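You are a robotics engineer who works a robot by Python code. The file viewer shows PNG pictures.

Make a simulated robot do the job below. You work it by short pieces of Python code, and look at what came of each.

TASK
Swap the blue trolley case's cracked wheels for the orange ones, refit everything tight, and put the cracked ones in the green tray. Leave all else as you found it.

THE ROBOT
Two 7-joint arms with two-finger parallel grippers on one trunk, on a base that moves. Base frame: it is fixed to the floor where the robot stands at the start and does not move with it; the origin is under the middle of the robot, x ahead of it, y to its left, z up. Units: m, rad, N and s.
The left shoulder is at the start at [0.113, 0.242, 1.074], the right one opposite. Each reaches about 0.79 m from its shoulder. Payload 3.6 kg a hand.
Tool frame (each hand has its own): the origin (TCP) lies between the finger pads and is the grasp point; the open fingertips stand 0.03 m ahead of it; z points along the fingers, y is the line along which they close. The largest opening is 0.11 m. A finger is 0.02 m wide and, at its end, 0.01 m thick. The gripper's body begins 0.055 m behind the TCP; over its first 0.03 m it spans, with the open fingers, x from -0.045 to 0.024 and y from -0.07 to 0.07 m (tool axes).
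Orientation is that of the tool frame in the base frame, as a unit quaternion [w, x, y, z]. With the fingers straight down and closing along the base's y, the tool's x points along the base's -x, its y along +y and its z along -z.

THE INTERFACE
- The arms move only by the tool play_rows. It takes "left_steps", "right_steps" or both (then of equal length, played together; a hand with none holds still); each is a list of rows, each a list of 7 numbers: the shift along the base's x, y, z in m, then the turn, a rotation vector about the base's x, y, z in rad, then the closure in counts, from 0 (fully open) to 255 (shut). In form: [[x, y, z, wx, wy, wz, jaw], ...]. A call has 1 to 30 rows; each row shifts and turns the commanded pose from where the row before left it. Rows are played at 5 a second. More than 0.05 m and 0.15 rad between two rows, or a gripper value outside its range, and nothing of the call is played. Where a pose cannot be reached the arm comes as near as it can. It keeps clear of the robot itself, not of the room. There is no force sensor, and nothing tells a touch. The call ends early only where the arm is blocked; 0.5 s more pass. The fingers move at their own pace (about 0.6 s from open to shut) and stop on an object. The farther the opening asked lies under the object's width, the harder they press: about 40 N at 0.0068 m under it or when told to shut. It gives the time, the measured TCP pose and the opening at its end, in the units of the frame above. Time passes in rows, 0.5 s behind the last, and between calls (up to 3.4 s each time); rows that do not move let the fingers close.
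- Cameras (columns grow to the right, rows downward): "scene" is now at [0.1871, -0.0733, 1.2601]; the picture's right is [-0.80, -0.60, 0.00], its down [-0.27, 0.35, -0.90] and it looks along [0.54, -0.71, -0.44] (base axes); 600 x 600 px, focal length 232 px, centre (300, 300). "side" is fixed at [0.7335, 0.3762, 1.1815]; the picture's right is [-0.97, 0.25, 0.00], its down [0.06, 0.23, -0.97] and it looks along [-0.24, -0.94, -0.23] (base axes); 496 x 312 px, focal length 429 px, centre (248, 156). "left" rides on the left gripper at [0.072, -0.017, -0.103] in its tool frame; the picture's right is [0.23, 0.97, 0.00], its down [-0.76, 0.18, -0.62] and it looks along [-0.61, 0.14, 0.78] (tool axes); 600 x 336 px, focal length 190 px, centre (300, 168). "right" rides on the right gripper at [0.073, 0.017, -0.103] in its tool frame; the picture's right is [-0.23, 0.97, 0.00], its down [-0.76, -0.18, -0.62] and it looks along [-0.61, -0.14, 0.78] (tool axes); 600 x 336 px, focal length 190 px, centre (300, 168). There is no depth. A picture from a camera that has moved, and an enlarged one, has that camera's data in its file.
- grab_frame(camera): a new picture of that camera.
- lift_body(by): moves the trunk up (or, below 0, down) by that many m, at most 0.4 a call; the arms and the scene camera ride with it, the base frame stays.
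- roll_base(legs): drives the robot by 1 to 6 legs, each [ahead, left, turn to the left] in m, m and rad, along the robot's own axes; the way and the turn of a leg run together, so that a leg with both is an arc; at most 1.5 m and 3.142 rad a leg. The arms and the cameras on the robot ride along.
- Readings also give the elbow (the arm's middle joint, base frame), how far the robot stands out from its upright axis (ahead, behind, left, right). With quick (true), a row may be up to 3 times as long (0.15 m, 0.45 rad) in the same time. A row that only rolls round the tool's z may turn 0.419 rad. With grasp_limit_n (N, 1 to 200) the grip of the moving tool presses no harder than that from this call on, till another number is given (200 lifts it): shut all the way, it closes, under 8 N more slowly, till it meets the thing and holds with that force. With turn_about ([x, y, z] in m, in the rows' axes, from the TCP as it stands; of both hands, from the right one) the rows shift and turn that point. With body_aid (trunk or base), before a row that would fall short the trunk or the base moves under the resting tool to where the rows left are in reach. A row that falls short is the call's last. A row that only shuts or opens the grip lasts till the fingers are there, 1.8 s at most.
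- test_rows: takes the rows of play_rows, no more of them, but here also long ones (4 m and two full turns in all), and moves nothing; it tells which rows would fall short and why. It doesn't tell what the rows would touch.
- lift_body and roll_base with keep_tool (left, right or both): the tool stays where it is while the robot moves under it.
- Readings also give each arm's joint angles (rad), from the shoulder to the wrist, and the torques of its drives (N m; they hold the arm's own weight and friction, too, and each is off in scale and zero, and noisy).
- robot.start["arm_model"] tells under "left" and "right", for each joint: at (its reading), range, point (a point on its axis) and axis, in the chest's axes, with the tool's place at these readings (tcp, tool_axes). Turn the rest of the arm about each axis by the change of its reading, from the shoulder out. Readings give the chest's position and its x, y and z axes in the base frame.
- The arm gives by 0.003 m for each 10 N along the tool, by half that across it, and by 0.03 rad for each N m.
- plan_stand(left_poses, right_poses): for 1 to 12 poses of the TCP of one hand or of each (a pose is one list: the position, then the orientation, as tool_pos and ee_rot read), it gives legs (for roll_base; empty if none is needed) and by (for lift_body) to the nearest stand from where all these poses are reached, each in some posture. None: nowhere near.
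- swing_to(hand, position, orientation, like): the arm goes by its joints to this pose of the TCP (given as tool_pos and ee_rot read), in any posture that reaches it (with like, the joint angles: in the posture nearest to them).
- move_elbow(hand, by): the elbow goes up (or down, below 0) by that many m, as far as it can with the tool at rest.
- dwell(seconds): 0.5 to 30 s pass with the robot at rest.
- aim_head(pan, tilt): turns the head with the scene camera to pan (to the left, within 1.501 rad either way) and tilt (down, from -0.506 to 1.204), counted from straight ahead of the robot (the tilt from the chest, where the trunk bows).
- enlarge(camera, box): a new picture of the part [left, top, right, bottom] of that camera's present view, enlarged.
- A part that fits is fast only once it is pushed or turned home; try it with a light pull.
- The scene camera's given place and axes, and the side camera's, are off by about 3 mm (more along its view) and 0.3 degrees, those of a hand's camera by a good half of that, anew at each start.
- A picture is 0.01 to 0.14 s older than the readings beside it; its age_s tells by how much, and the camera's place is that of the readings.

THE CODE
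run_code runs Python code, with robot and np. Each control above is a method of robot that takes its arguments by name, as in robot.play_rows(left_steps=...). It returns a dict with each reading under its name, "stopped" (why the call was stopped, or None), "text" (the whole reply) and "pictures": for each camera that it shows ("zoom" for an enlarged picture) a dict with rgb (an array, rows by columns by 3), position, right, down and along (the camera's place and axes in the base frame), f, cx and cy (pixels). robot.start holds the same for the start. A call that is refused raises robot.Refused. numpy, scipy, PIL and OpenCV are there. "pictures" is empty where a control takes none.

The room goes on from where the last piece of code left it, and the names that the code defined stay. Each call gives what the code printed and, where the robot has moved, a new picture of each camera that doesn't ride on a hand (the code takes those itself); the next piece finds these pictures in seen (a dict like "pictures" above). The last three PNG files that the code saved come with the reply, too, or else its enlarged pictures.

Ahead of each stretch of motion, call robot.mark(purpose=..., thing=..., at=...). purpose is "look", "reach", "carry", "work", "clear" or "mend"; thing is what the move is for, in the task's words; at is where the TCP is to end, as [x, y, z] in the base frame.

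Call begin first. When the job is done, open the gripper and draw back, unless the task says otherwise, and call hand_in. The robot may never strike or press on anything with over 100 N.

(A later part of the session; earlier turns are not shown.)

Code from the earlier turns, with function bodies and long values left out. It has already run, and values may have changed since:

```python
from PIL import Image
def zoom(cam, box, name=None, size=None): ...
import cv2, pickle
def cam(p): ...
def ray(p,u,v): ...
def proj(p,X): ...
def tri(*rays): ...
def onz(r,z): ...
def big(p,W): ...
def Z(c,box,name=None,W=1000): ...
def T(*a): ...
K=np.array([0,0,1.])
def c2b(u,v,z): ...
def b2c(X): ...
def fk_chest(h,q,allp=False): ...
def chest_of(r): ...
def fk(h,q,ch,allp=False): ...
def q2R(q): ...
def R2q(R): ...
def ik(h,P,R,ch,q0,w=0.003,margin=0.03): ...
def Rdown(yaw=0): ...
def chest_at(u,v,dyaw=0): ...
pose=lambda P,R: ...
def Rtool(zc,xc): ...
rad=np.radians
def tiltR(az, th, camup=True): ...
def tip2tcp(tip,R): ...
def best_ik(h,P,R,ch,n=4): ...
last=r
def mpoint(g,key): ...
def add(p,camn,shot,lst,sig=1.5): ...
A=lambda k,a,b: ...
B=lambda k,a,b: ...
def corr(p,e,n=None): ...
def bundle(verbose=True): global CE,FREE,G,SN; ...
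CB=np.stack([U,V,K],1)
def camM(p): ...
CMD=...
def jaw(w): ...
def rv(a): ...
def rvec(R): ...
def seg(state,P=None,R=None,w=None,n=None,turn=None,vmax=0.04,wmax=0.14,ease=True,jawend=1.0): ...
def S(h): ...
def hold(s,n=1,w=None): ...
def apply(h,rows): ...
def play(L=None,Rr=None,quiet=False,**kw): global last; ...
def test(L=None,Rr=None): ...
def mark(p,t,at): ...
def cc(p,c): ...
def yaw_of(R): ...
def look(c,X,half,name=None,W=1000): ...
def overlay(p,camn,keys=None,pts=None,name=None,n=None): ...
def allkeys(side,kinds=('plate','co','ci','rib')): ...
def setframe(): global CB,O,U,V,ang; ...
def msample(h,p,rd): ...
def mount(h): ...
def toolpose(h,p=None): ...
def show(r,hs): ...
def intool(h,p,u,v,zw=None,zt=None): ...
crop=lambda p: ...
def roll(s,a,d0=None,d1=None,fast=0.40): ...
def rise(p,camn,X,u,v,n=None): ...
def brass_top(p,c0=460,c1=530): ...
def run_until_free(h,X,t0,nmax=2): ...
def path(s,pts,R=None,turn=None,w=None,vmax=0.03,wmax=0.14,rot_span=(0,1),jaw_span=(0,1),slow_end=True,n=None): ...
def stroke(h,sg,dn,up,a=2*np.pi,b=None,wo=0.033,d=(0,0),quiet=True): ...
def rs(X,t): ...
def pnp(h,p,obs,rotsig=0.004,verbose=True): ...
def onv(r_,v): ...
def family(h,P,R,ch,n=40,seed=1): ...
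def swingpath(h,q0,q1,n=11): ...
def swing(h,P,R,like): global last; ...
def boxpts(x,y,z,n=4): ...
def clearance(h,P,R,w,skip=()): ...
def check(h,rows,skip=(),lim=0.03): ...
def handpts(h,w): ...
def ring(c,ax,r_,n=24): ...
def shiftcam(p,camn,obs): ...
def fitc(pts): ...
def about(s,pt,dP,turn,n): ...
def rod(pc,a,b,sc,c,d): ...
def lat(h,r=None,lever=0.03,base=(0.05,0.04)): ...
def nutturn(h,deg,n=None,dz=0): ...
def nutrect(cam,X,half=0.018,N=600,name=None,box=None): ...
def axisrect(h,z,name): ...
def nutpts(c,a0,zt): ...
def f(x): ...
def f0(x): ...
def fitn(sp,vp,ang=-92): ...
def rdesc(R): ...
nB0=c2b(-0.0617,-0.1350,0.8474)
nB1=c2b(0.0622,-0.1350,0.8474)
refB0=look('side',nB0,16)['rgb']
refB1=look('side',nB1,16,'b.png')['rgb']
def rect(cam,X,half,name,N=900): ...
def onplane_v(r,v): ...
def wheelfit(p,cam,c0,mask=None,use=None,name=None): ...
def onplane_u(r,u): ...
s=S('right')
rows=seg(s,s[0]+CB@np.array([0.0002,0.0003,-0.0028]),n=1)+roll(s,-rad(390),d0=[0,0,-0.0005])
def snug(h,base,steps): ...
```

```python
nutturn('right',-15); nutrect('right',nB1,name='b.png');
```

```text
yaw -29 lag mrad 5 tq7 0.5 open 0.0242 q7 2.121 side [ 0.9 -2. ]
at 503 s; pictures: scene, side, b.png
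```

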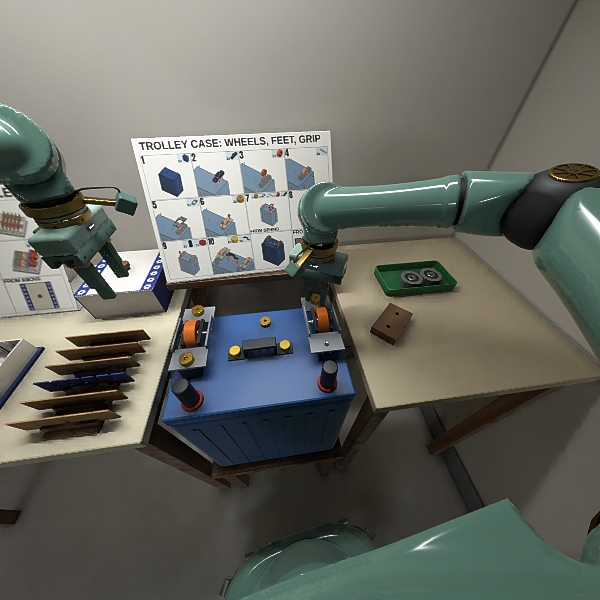

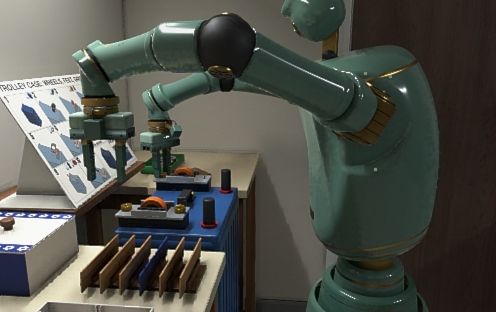

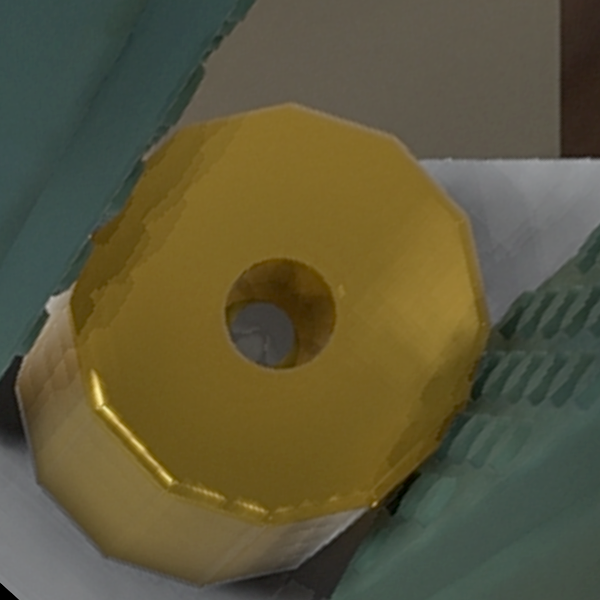

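```python
s=S('right'); y0=np.degrees(yaw_of(s[1])); r0=hold(s,1,w=0.036)+seg(s,s[0]+K*0.022,n=1)
tgt=c2b(0.0368+0.0014,-0.0125+0.0012,0.848)
rows=path(s,[c2b(0.06,-0.115,0.905),c2b(0.045,-0.04,0.895),c2b(0.0382,-0.0113,0.872),tgt],turn=[0,0,rad(270-y0)],rot_span=(0.0,0.9),vmax=0.03,wmax=0.42)
print(len(rows),check('right',r0+rows,skip=('case',))); t_=test(None,r0+rows); print(t_)
if t_.startswith('every'):
    mark('reach','near nut of the right wheel plate',tgt); play(None,r0+rows,quick=True); print(last['right_elbow'])
    axisrect('right',0.8135,'a.png'); look('side',nB1,16,'b.png'); Image.fromarray(np.hstack([nutrect('scene',c2b(-0.062,-0.1351,0.8445)),nutrect('scene',c2b(0.0618,-0.1351,0.8474))])).save('c.png')
```

```text
16 {'hB': (0.0, 0), 'wB': (0.016, 0), 'handle': (0.028, 17)}
every row is in reach
t=507.6 right uvz [ 0.0367 -0.0096  0.8486] read [ 0.0379 -0.0114  0.8494] err mm [-1.5  1.7  0.6] mrad [-5. -5. -4.] open 0.0363 
     q [1.415, 0.103, -1.052, 1.367, 1.976, -2.449, -2.587] tq [16.85, -1.68, 5.92, 4.29, 0.05, 0.18, 0.18]
[0.486, -0.9014, 0.9602]
axis at [ 0.0369 -0.0098  0.8135]
at 508 s; pictures: scene, side, a.png, b.png, c.png
```

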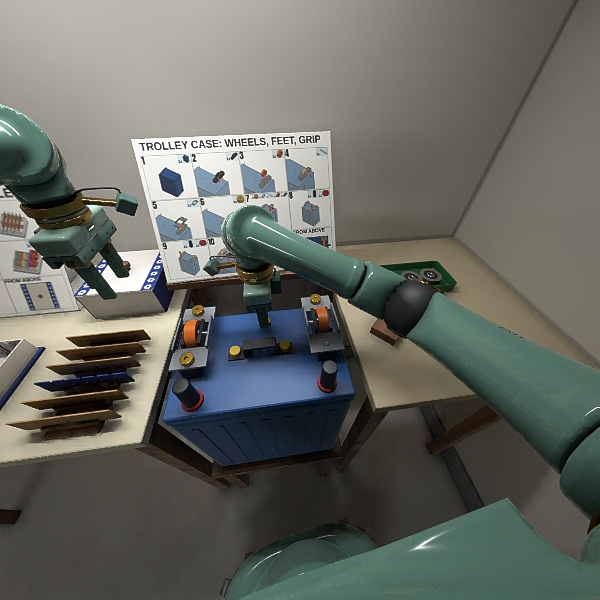

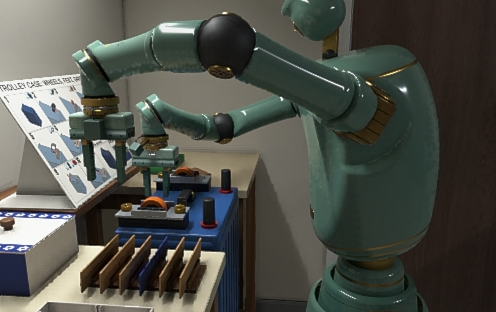

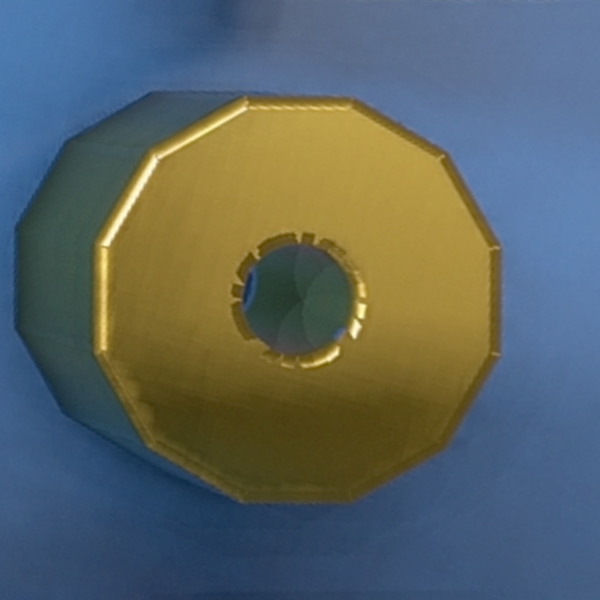

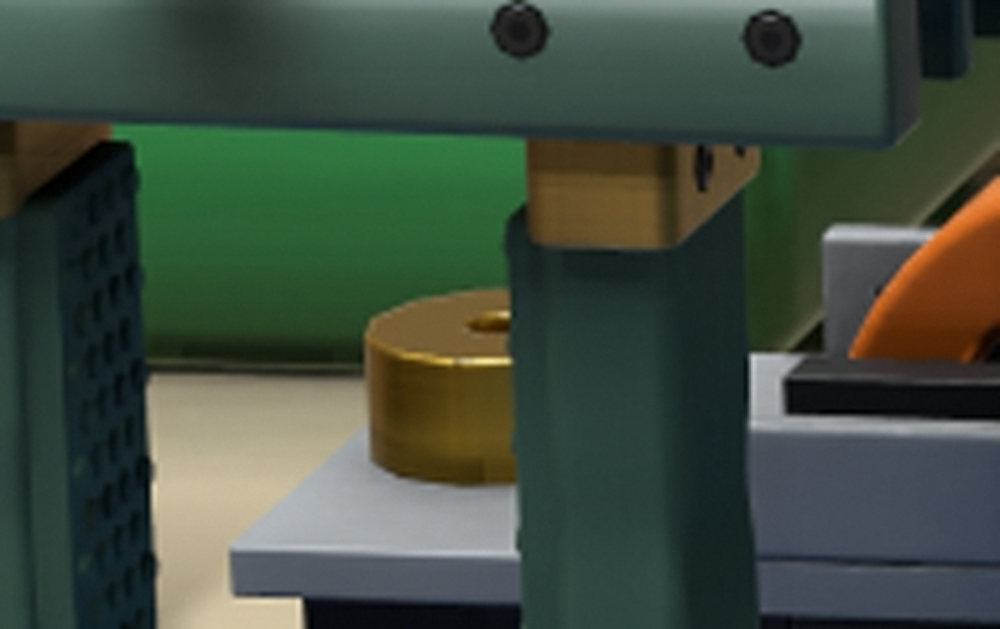

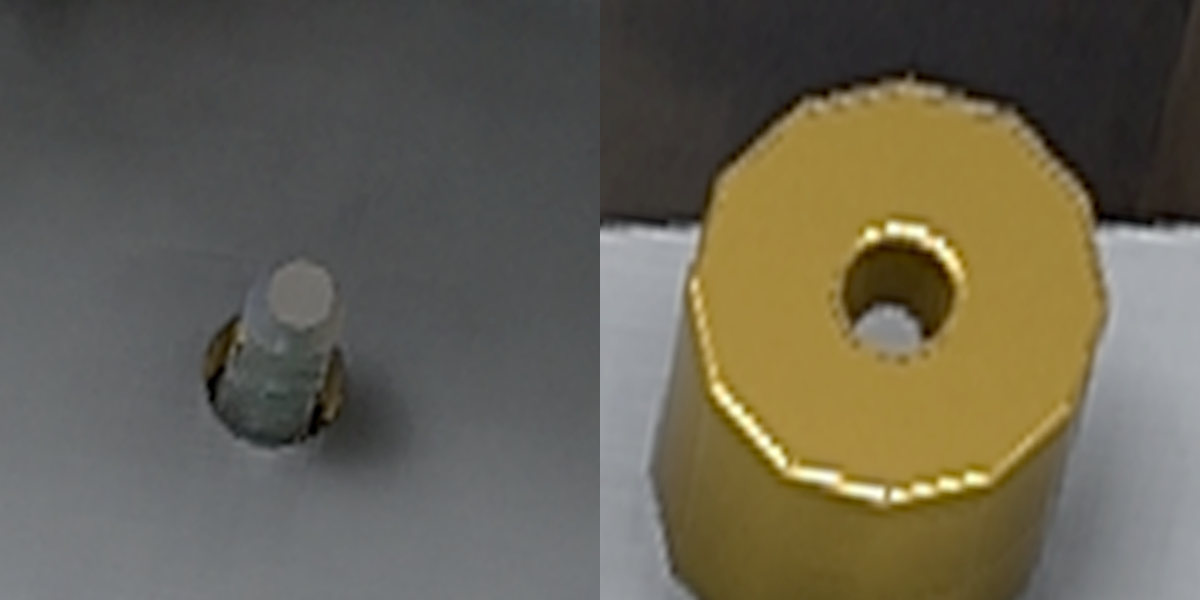

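```python
s=S('right'); tgt=s[0]+CB@np.array([0.0003,0.0,-0.0157]); mark('reach','near nut of the right wheel plate',tgt)
play(None,seg(s,tgt,n=2)+hold(s,1)+hold(s,1,w=0.016))
assert 0.023<last['right_opening']<0.025
s=S('right'); tgt=c2b(-0.0618+0.0008,-0.1351+0.0010,0.8795)
rows=path(s,[c2b(0.035,-0.014,0.865),c2b(0.0,-0.05,0.889),c2b(-0.056,-0.095,0.892),c2b(-0.061,-0.125,0.889),c2b(-0.061,-0.1341,0.885),tgt],turn=[0,0,rad(45)],rot_span=(0.2,0.85),vmax=0.025)
print(len(rows),check('right',rows,skip=('case',))); t_=test(None,rows); print(t_)
if t_.startswith('every'):
    mark('carry','near nut of the right wheel plate',tgt); play(None,rows)
    ps=look('side',nB0,16,'a.png'); pc=look('scene',nB0,16,'b.png'); axisrect('right',toolpose('right')[0][2]-0.0195,'c.png')
```

```text
t=509.1 right uvz [ 0.0387 -0.0113  0.8343] read [ 0.0374 -0.0103  0.835 ] err mm [0.2 0.  2. ] mrad [-4. -5. -7.] open 0.0238 
     q [1.377, 0.098, -1.044, 1.363, 1.918, -2.426, -2.62] tq [15.97, -2.52, 5.09, 4.16, 0.24, 0.27, 0.19]
11 {'handle': (0.025, 3), 'hB': (0.003, 10), 'wB': (0.01, 10), 'footB': (0.026, 10)}
every row is in reach
t=511.6 right uvz [-0.0617 -0.1353  0.8814] read [-0.0599 -0.1345  0.8805] err mm [-0.7 -1.2  1.9] mrad [ 4. -6. -5.] open 0.0238 
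     q [1.353, 0.559, -1.023, 2.086, 2.423, -2.642, -2.918] tq [14.53, 0.08, 6.4, 2.19, 0.09, 0.1, 0.18]
axis at [-0.0615 -0.1352  0.8619]
at 512 s; pictures: scene, side, a.png, b.png, c.png
```

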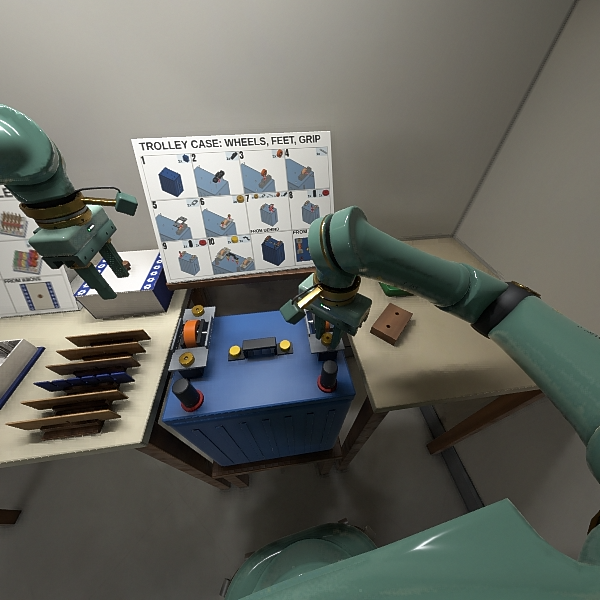

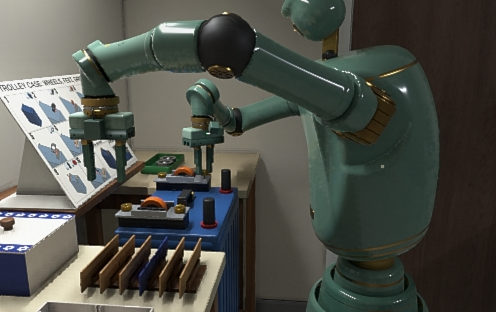

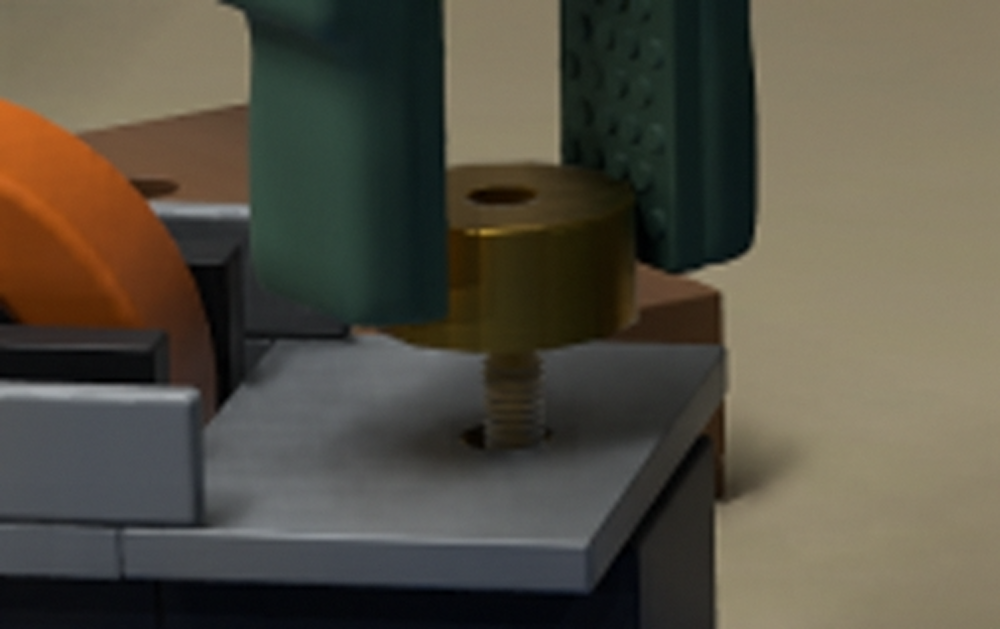

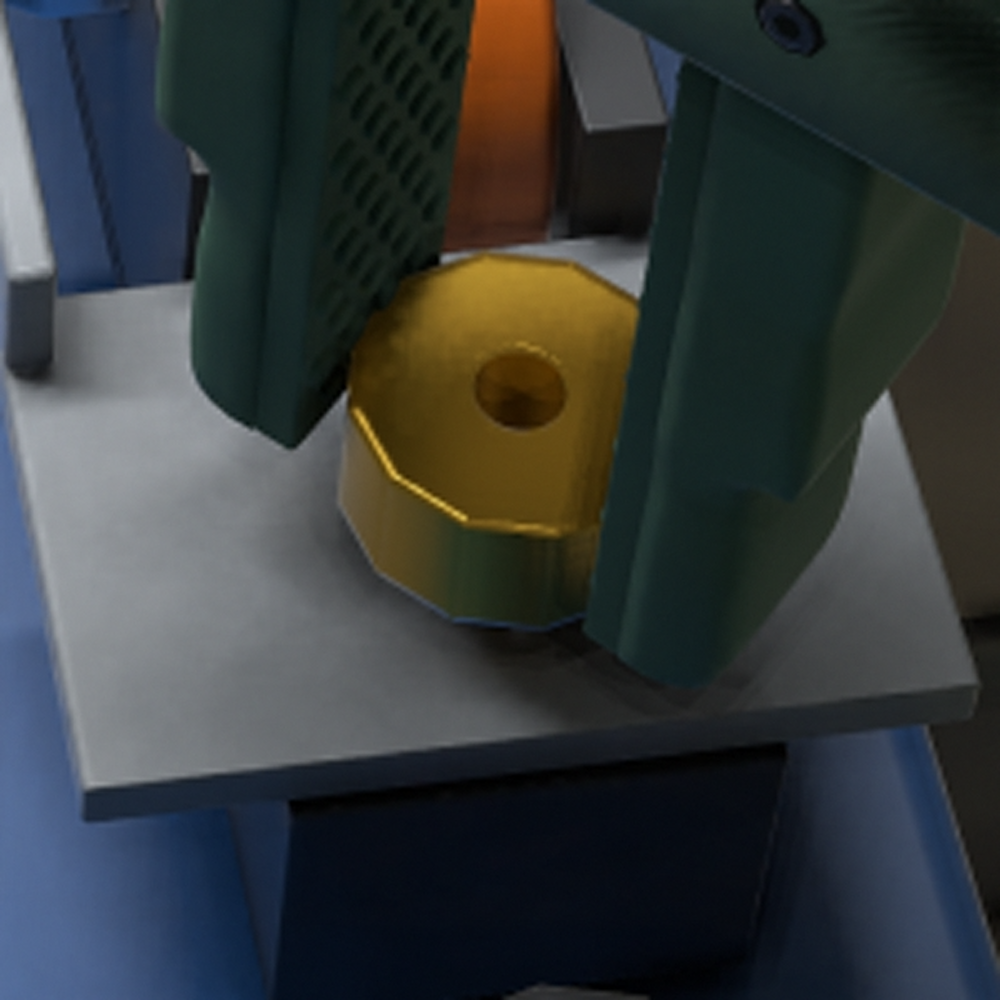

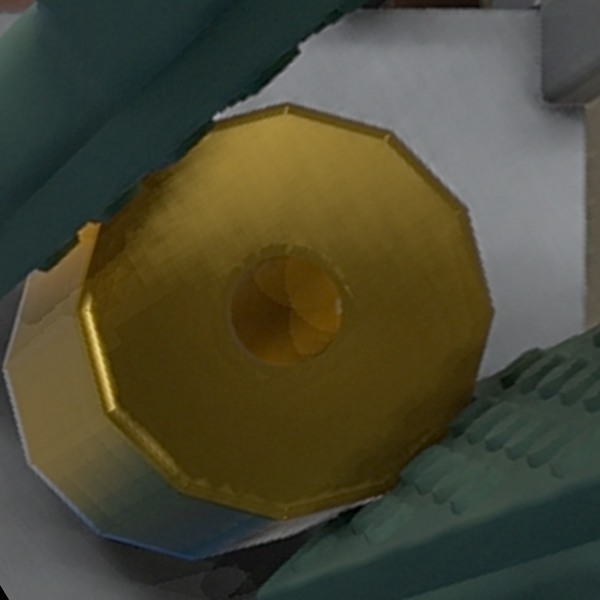

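```python
a=cc(ps,'side'); b=cc(pc,'scene')
X,e=tri(ray(a,502,195),ray(b,520,389)); X=b2c(X); print(X,e)
st=b2c(onplane_v(ray(a,514,400),-0.1351)); print('stud',st)
d=np.array([(st[0]-0.0616)/2-X[0],-0.1351-X[1]]); print(d)
assert np.linalg.norm(d)<0.002
s=S('right'); rows=seg(s,s[0]+CB@np.array([d[0]*0.8,d[1]*0.8,-0.0015]),n=1)+seg(s,s[0]+K*(0.8530-X[2]+0.0015),n=2)
play(None,rows); print(lat('right',base=(0.08,0.12)))
ps=look('side',nB0,16,'a.png'); pc=look('scene',nB0,16,'b.png')
```

```text
[-0.0613 -0.1356  0.8591] [0.1, 0.1]
stud [-0.0622 -0.1351  0.8389]
[-0.0006  0.0005]
t=512.6 right uvz [-0.0613 -0.1346  0.8723] read [-0.0621 -0.1339  0.8737] err mm [ 0.2 -0.9 -1. ] mrad [ 2. -7. -5.] open 0.0238 
     q [1.328, 0.555, -1.021, 2.091, 2.396, -2.644, -2.922] tq [13.34, -0.88, 6.14, 2.67, 0.59, 0.45, 0.11]
[2.6 0.9]
at 513 s; pictures: scene, side, a.png, b.png
```

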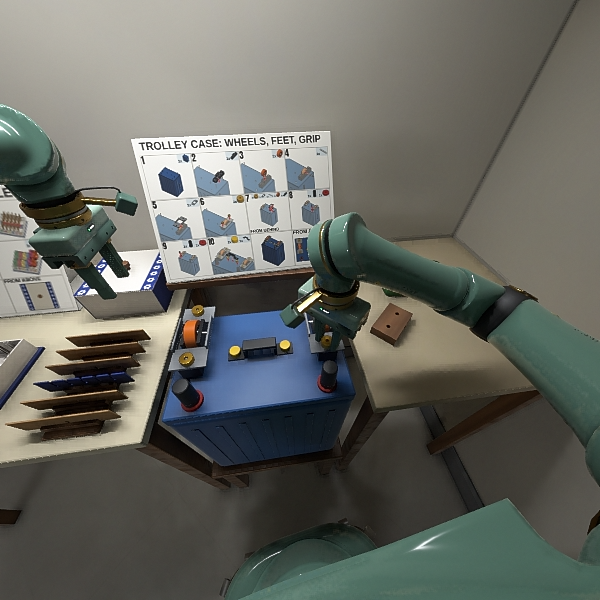

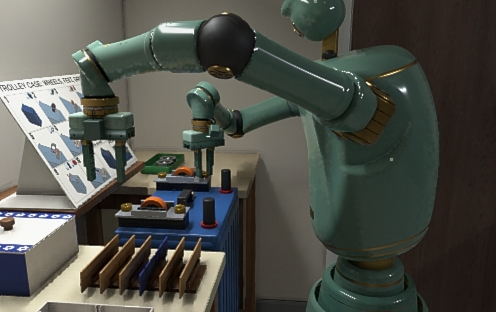

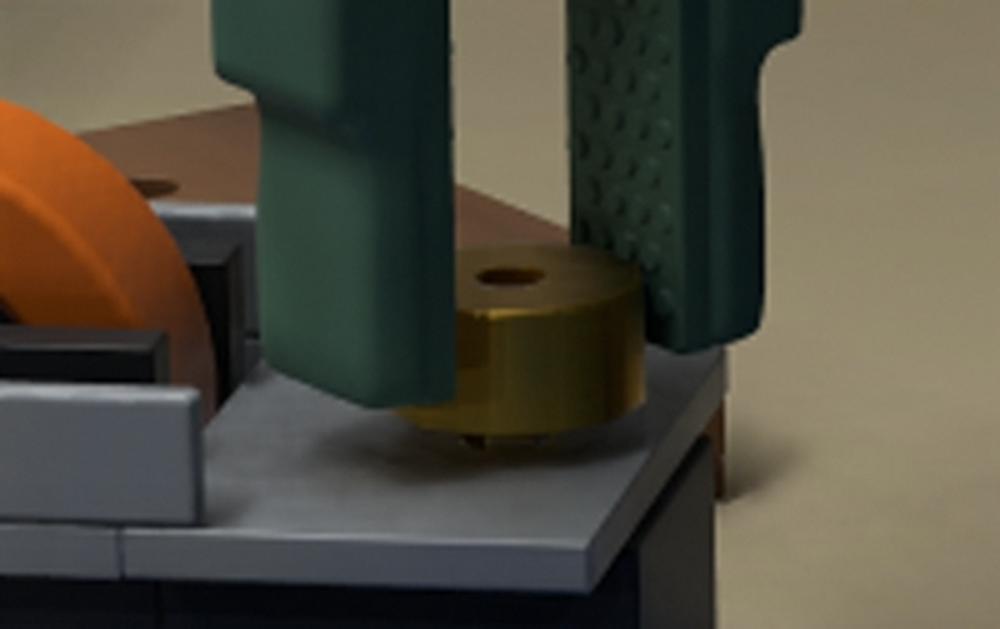

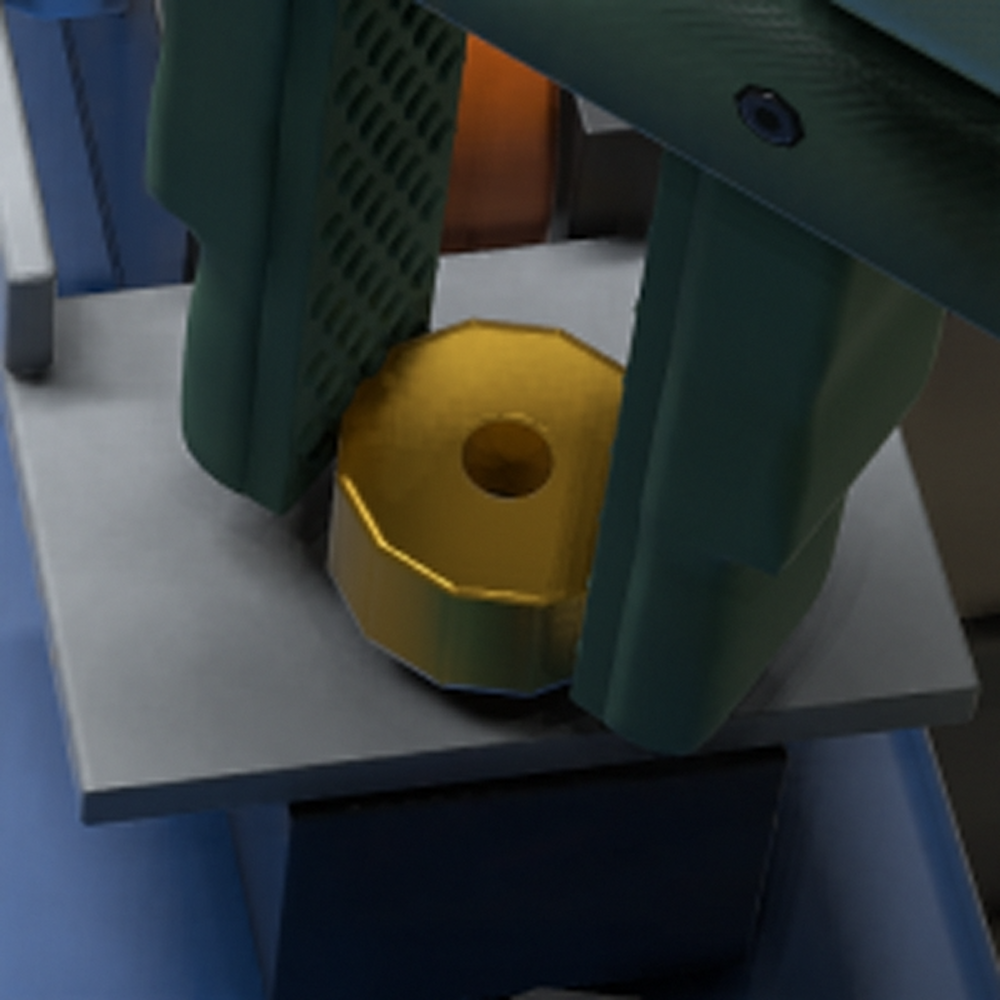

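```python
s=S('right'); mark('work','near nut of the right wheel plate',s[0]-K*0.002)
rows=seg(s,s[0]+CB@np.array([0.0005,0.0002,-0.0012]),n=1)+roll(s,-rad(390),d0=[0,0,-0.0005])
play(None,rows); print(lat('right',base=(0.06,0.17)),last['right_elbow'])
look('side',nB0,16,'a.png');
```

```text
t=517.1 right uvz [-0.0619 -0.1338  0.8717] read [-0.0623 -0.1338  0.8705] err mm [-1.  -0.2  0. ] mrad [ 7. -4. -9.] open 0.0238 
     q [2.492, 0.4, -2.386, 2.086, 2.22, -1.021, 3.002] tq [13.91, -1.23, 5.78, -1.59, 0.32, 0.32, 0.11]
[ 1.5 -0.6] [0.4179, -0.9812, 1.235]
at 517 s; pictures: scene, side, a.png
```

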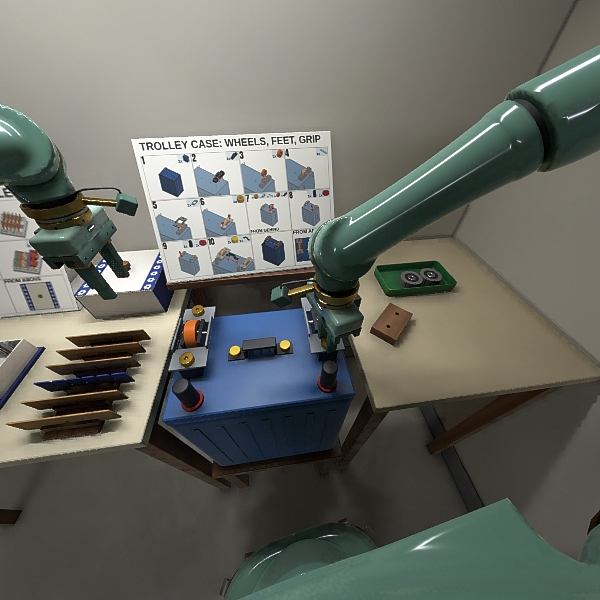

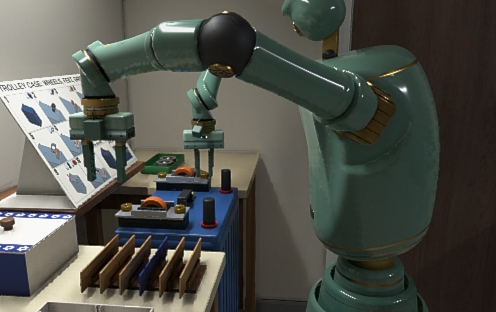

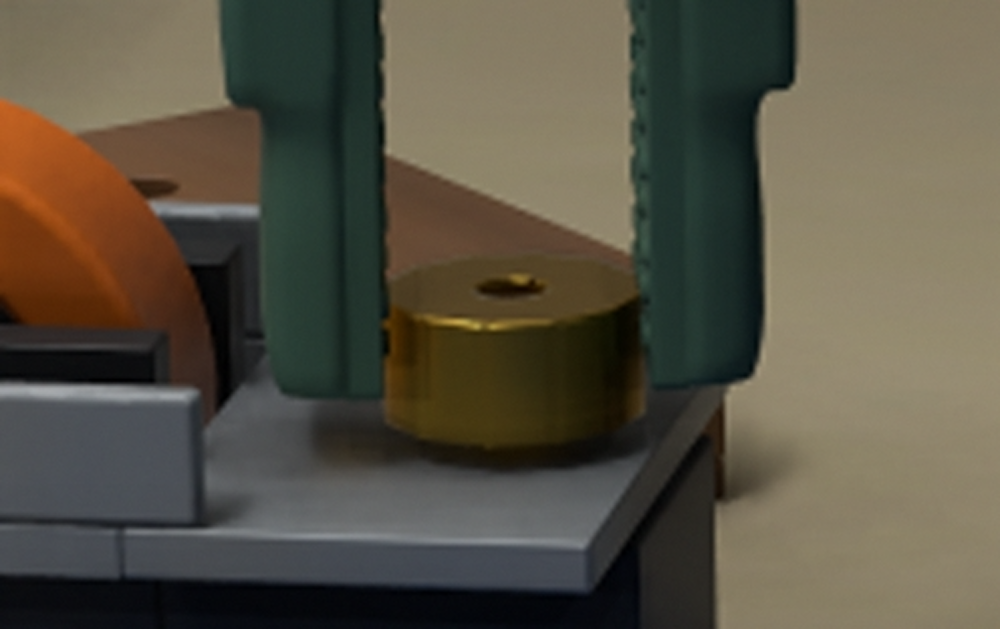

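```python
mark('work','near nut of the right wheel plate',CMD['right'][0]-K*0.003)
stroke('right',-1,-0.0005,-0.001,a=rad(390)); print(lat('right',base=(0.06,0.17))); look('side',nB0,16,'b.png')
stroke('right',-1,0.0,-0.001,a=rad(390)); print(lat('right',base=(0.06,0.17))); look('side',nB0,16,'a.png');
```

```text
t=526.8 right uvz [-0.0618 -0.1345  0.8688] read [-0.0617 -0.134   0.8687] err mm [-0.8 -0.9 -1.4] mrad [  6.  -2. -12.] open 0.0241 
     q [2.496, 0.396, -2.388, 2.091, 2.22, -1.016, 3.007] tq [14.57, -1.05, 6.49, -1.45, 0.37, 0.28, 0.15]
[ 1.8 -0.4]
t=536.2 right uvz [-0.0616 -0.1331  0.8681] read [-0.0622 -0.1356  0.87  ] err mm [-0.7  0.4 -1. ] mrad [ 4. -6. -4.] open 0.0236 
     q [2.471, 0.394, -2.388, 2.08, 2.199, -1.016, 3.009] tq [13.03, -0.48, 4.93, -1.39, 0.19, 0.47, 0.17]
[ 0.6 -1.5]
at 536 s; pictures: scene, side, b.png, a.png
```

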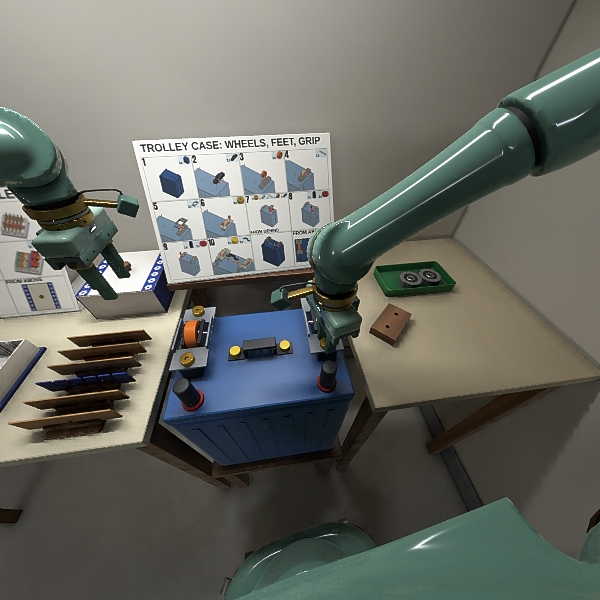

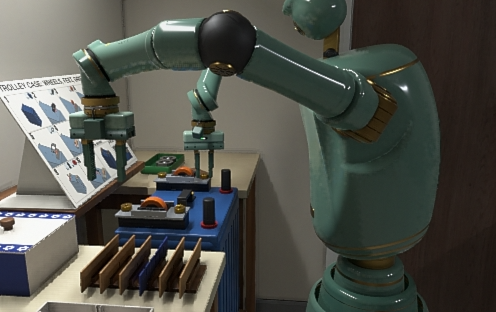

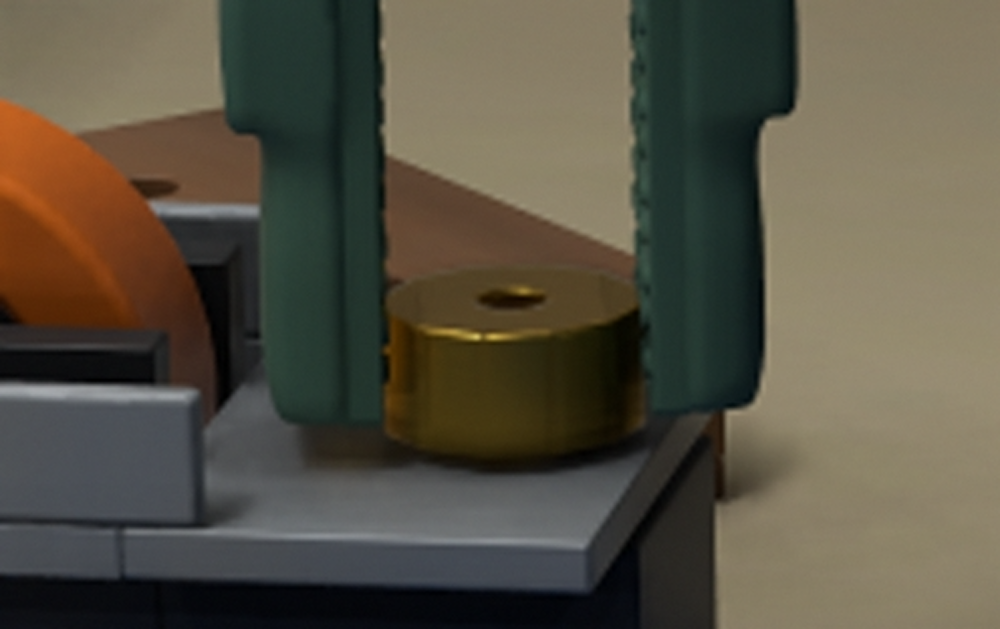

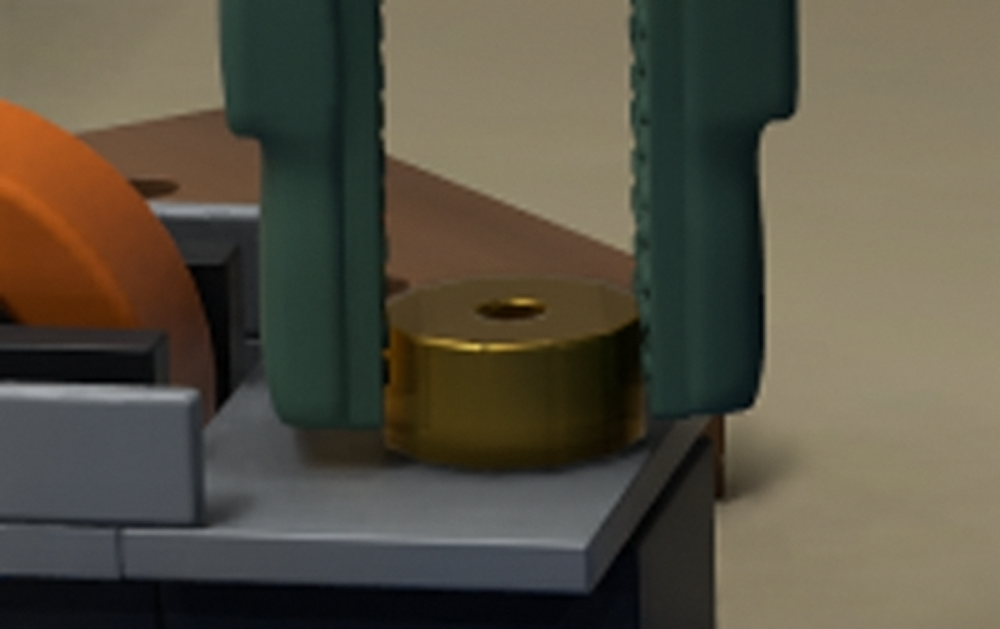

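```python
stroke('right',-1,-0.0008,-0.0007,a=rad(260),b=rad(360))
print(snug('right',0.15,[-24,-16,-10,-10,-10,-10,-10]))
look('side',nB0,16,'a.png'); nutrect('right',nB0,name='b.png');
```

```text
t=544.2 right uvz [-0.0623 -0.1351  0.869 ] read [-0.0625 -0.135   0.8675] err mm [-1.3 -1.6  1.4] mrad [ -0.   2. -11.] open 0.024 
     q [2.21, 0.572, -2.07, 2.075, 2.121, -1.389, 1.477] tq [13.8, -2.03, 7.05, -0.58, 0.42, 0.58, 0.14]
yaw 1 lag mrad 5 tq7 0.51 open 0.024 q7 1.847 side [ 2.4 -3.9]
yaw -9 lag mrad 6 tq7 0.66 open 0.0241 q7 1.998 side [ 1.3 -3.8]
yaw -19 lag mrad 10 tq7 0.49 open 0.0247 q7 2.155 side [ 1.3 -0.9]
yaw -29 lag mrad -0 tq7 0.22 open 0.0244 q7 2.311 side [ 1.2 -1.1]
(0.51, 30)
at 548 s; pictures: scene, side, a.png, b.png
```

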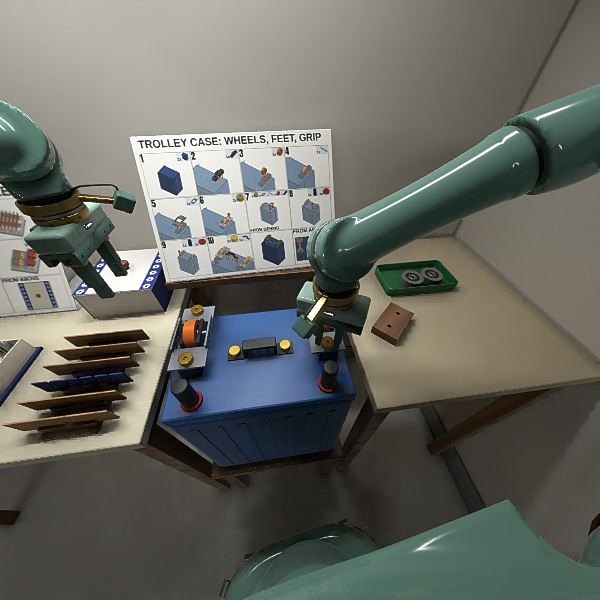

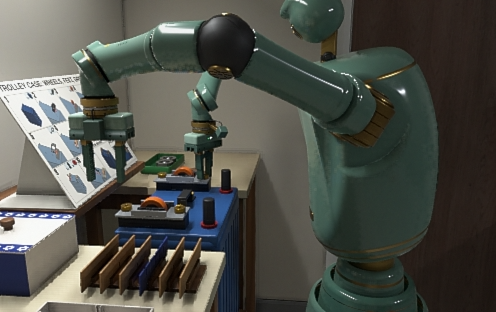

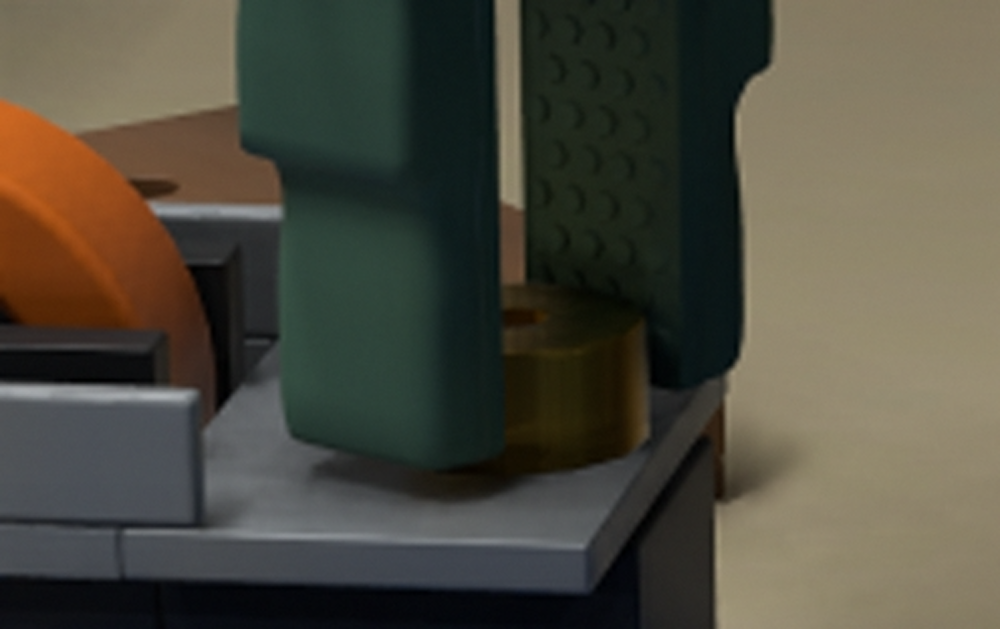

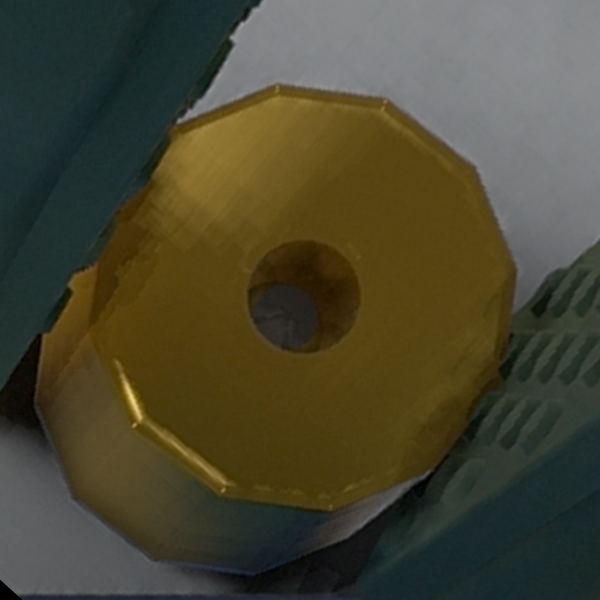

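```python
s=S('right'); u,v,z=b2c(s[0]); tgt=c2b(-0.07,-0.30,0.99)
rows=hold(s,1,w=0.038)+seg(s,s[0]+K*0.03,n=2)+path(s,[c2b(u-0.002,v-0.025,0.935),tgt],R=Rdown(0),w=0.08,rot_span=(0.1,1),jaw_span=(0.15,0.8),vmax=0.04)
print(check('right',rows,skip=('case',))); t_=test(None,rows); print(t_)
if t_.startswith('every'):
    mark('clear','near nut of the right wheel plate',tgt); play(None,rows)
    look('scene',c2b(-0.02,0,0.83),115,'a.png',W=1200); look('side',c2b(0,0,0.83),75,'b.png',W=1300); look('scene',c2b(0.1,-0.42,0.8),75,'c.png')
```

```text
{'hB': (0.0, 0), 'wB': (0.015, 0)}
every row is in reach
t=550.2 right uvz [-0.072  -0.2995  0.9901] read [-0.0715 -0.2993  0.9907] err mm [-2.   0.5  0.1] mrad [ 7.  1. -6.] open 0.0803 
     q [2.644, 1.136, -2.107, 2.18, 2.56, -1.899, 1.686] tq [10.25, -6.09, 6.16, -2.33, 0.18, 0.05, 0.19]
at 550 s; pictures: scene, side, a.png, b.png, c.png
```

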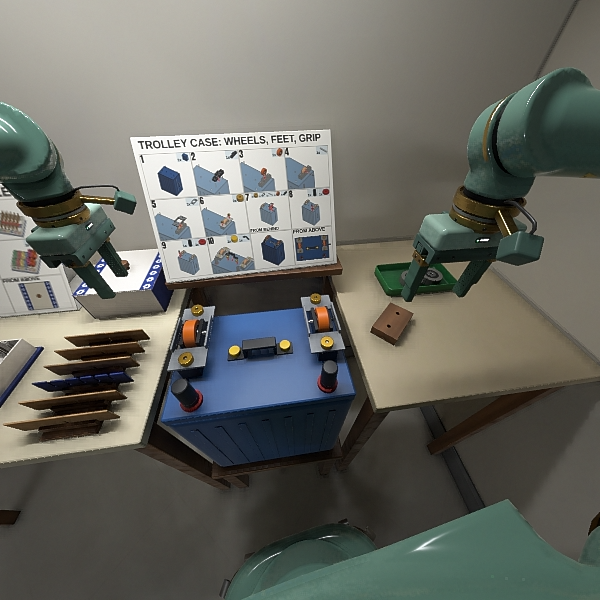

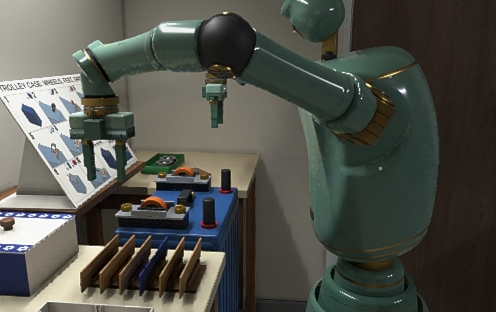

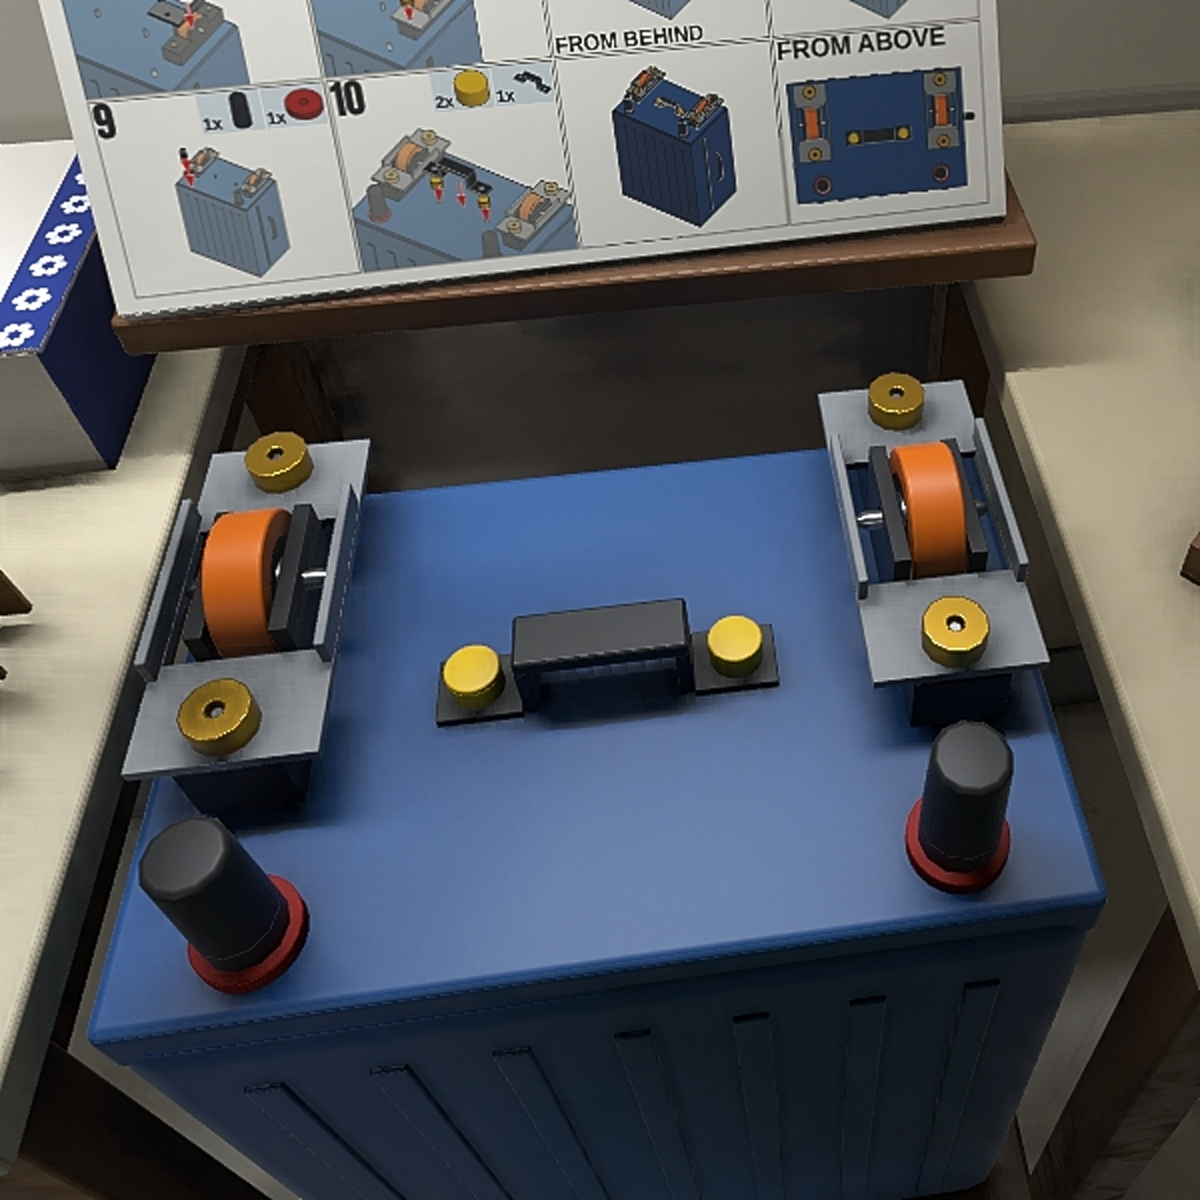

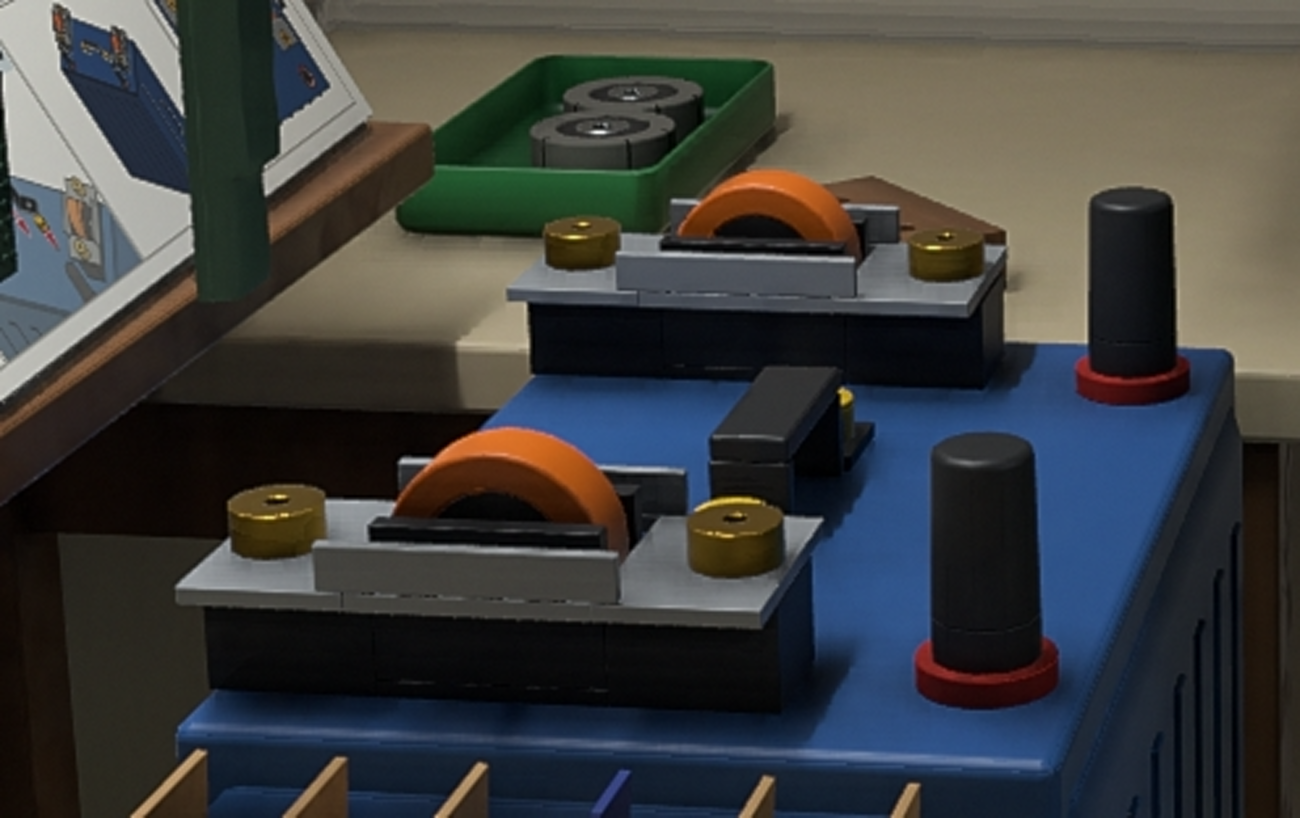

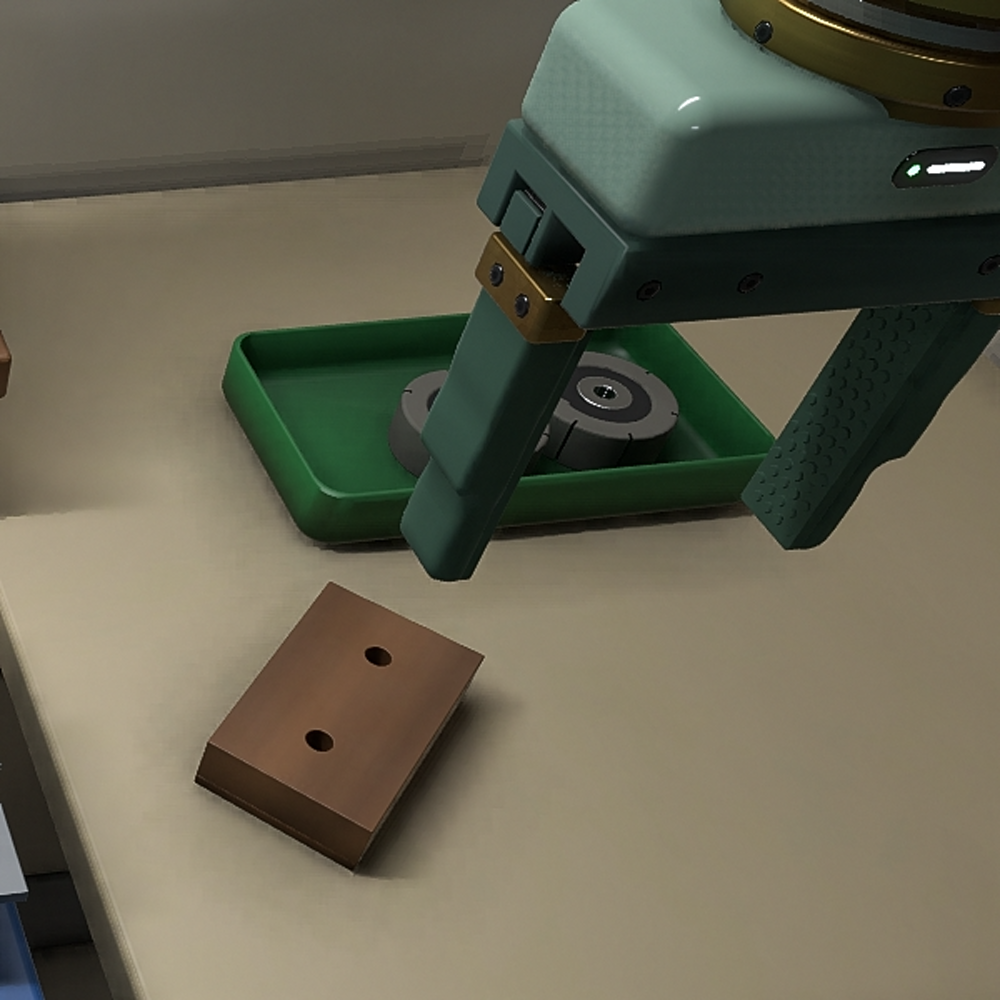

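```python
s0=robot.start['pictures']['side']['rgb']; s1=robot.grab_frame(camera='side')['pictures']['side']['rgb']
im=np.vstack([s0[60:,:300],s1[60:,:300]]); Image.fromarray(cv2.resize(im,None,fx=2.6,fy=2.6,interpolation=cv2.INTER_CUBIC)).save('a.png')
n0=look('side',nB0,16)['rgb']; n1=look('side',nB1,16)['rgb']
Image.fromarray(np.vstack([np.hstack([refB0[200:560,300:750],n0[200:560,300:750]]),np.hstack([refB1[200:560,300:750],n1[200:560,300:750]])])).save('b.png')
l=look('left',c2b(0,0.145,0.84),55,W=800)['rgb']; r_=look('right',c2b(0,-0.145,0.84),55,W=800)['rgb']
Image.fromarray((255*(np.vstack([l,r_])/255.)**0.7).astype(np.uint8)).save('c.png')
print(last['left_opening'],last['right_opening'])
```

```text
0.0496 0.0803
at 550 s; pictures: a.png, b.png, c.png
```

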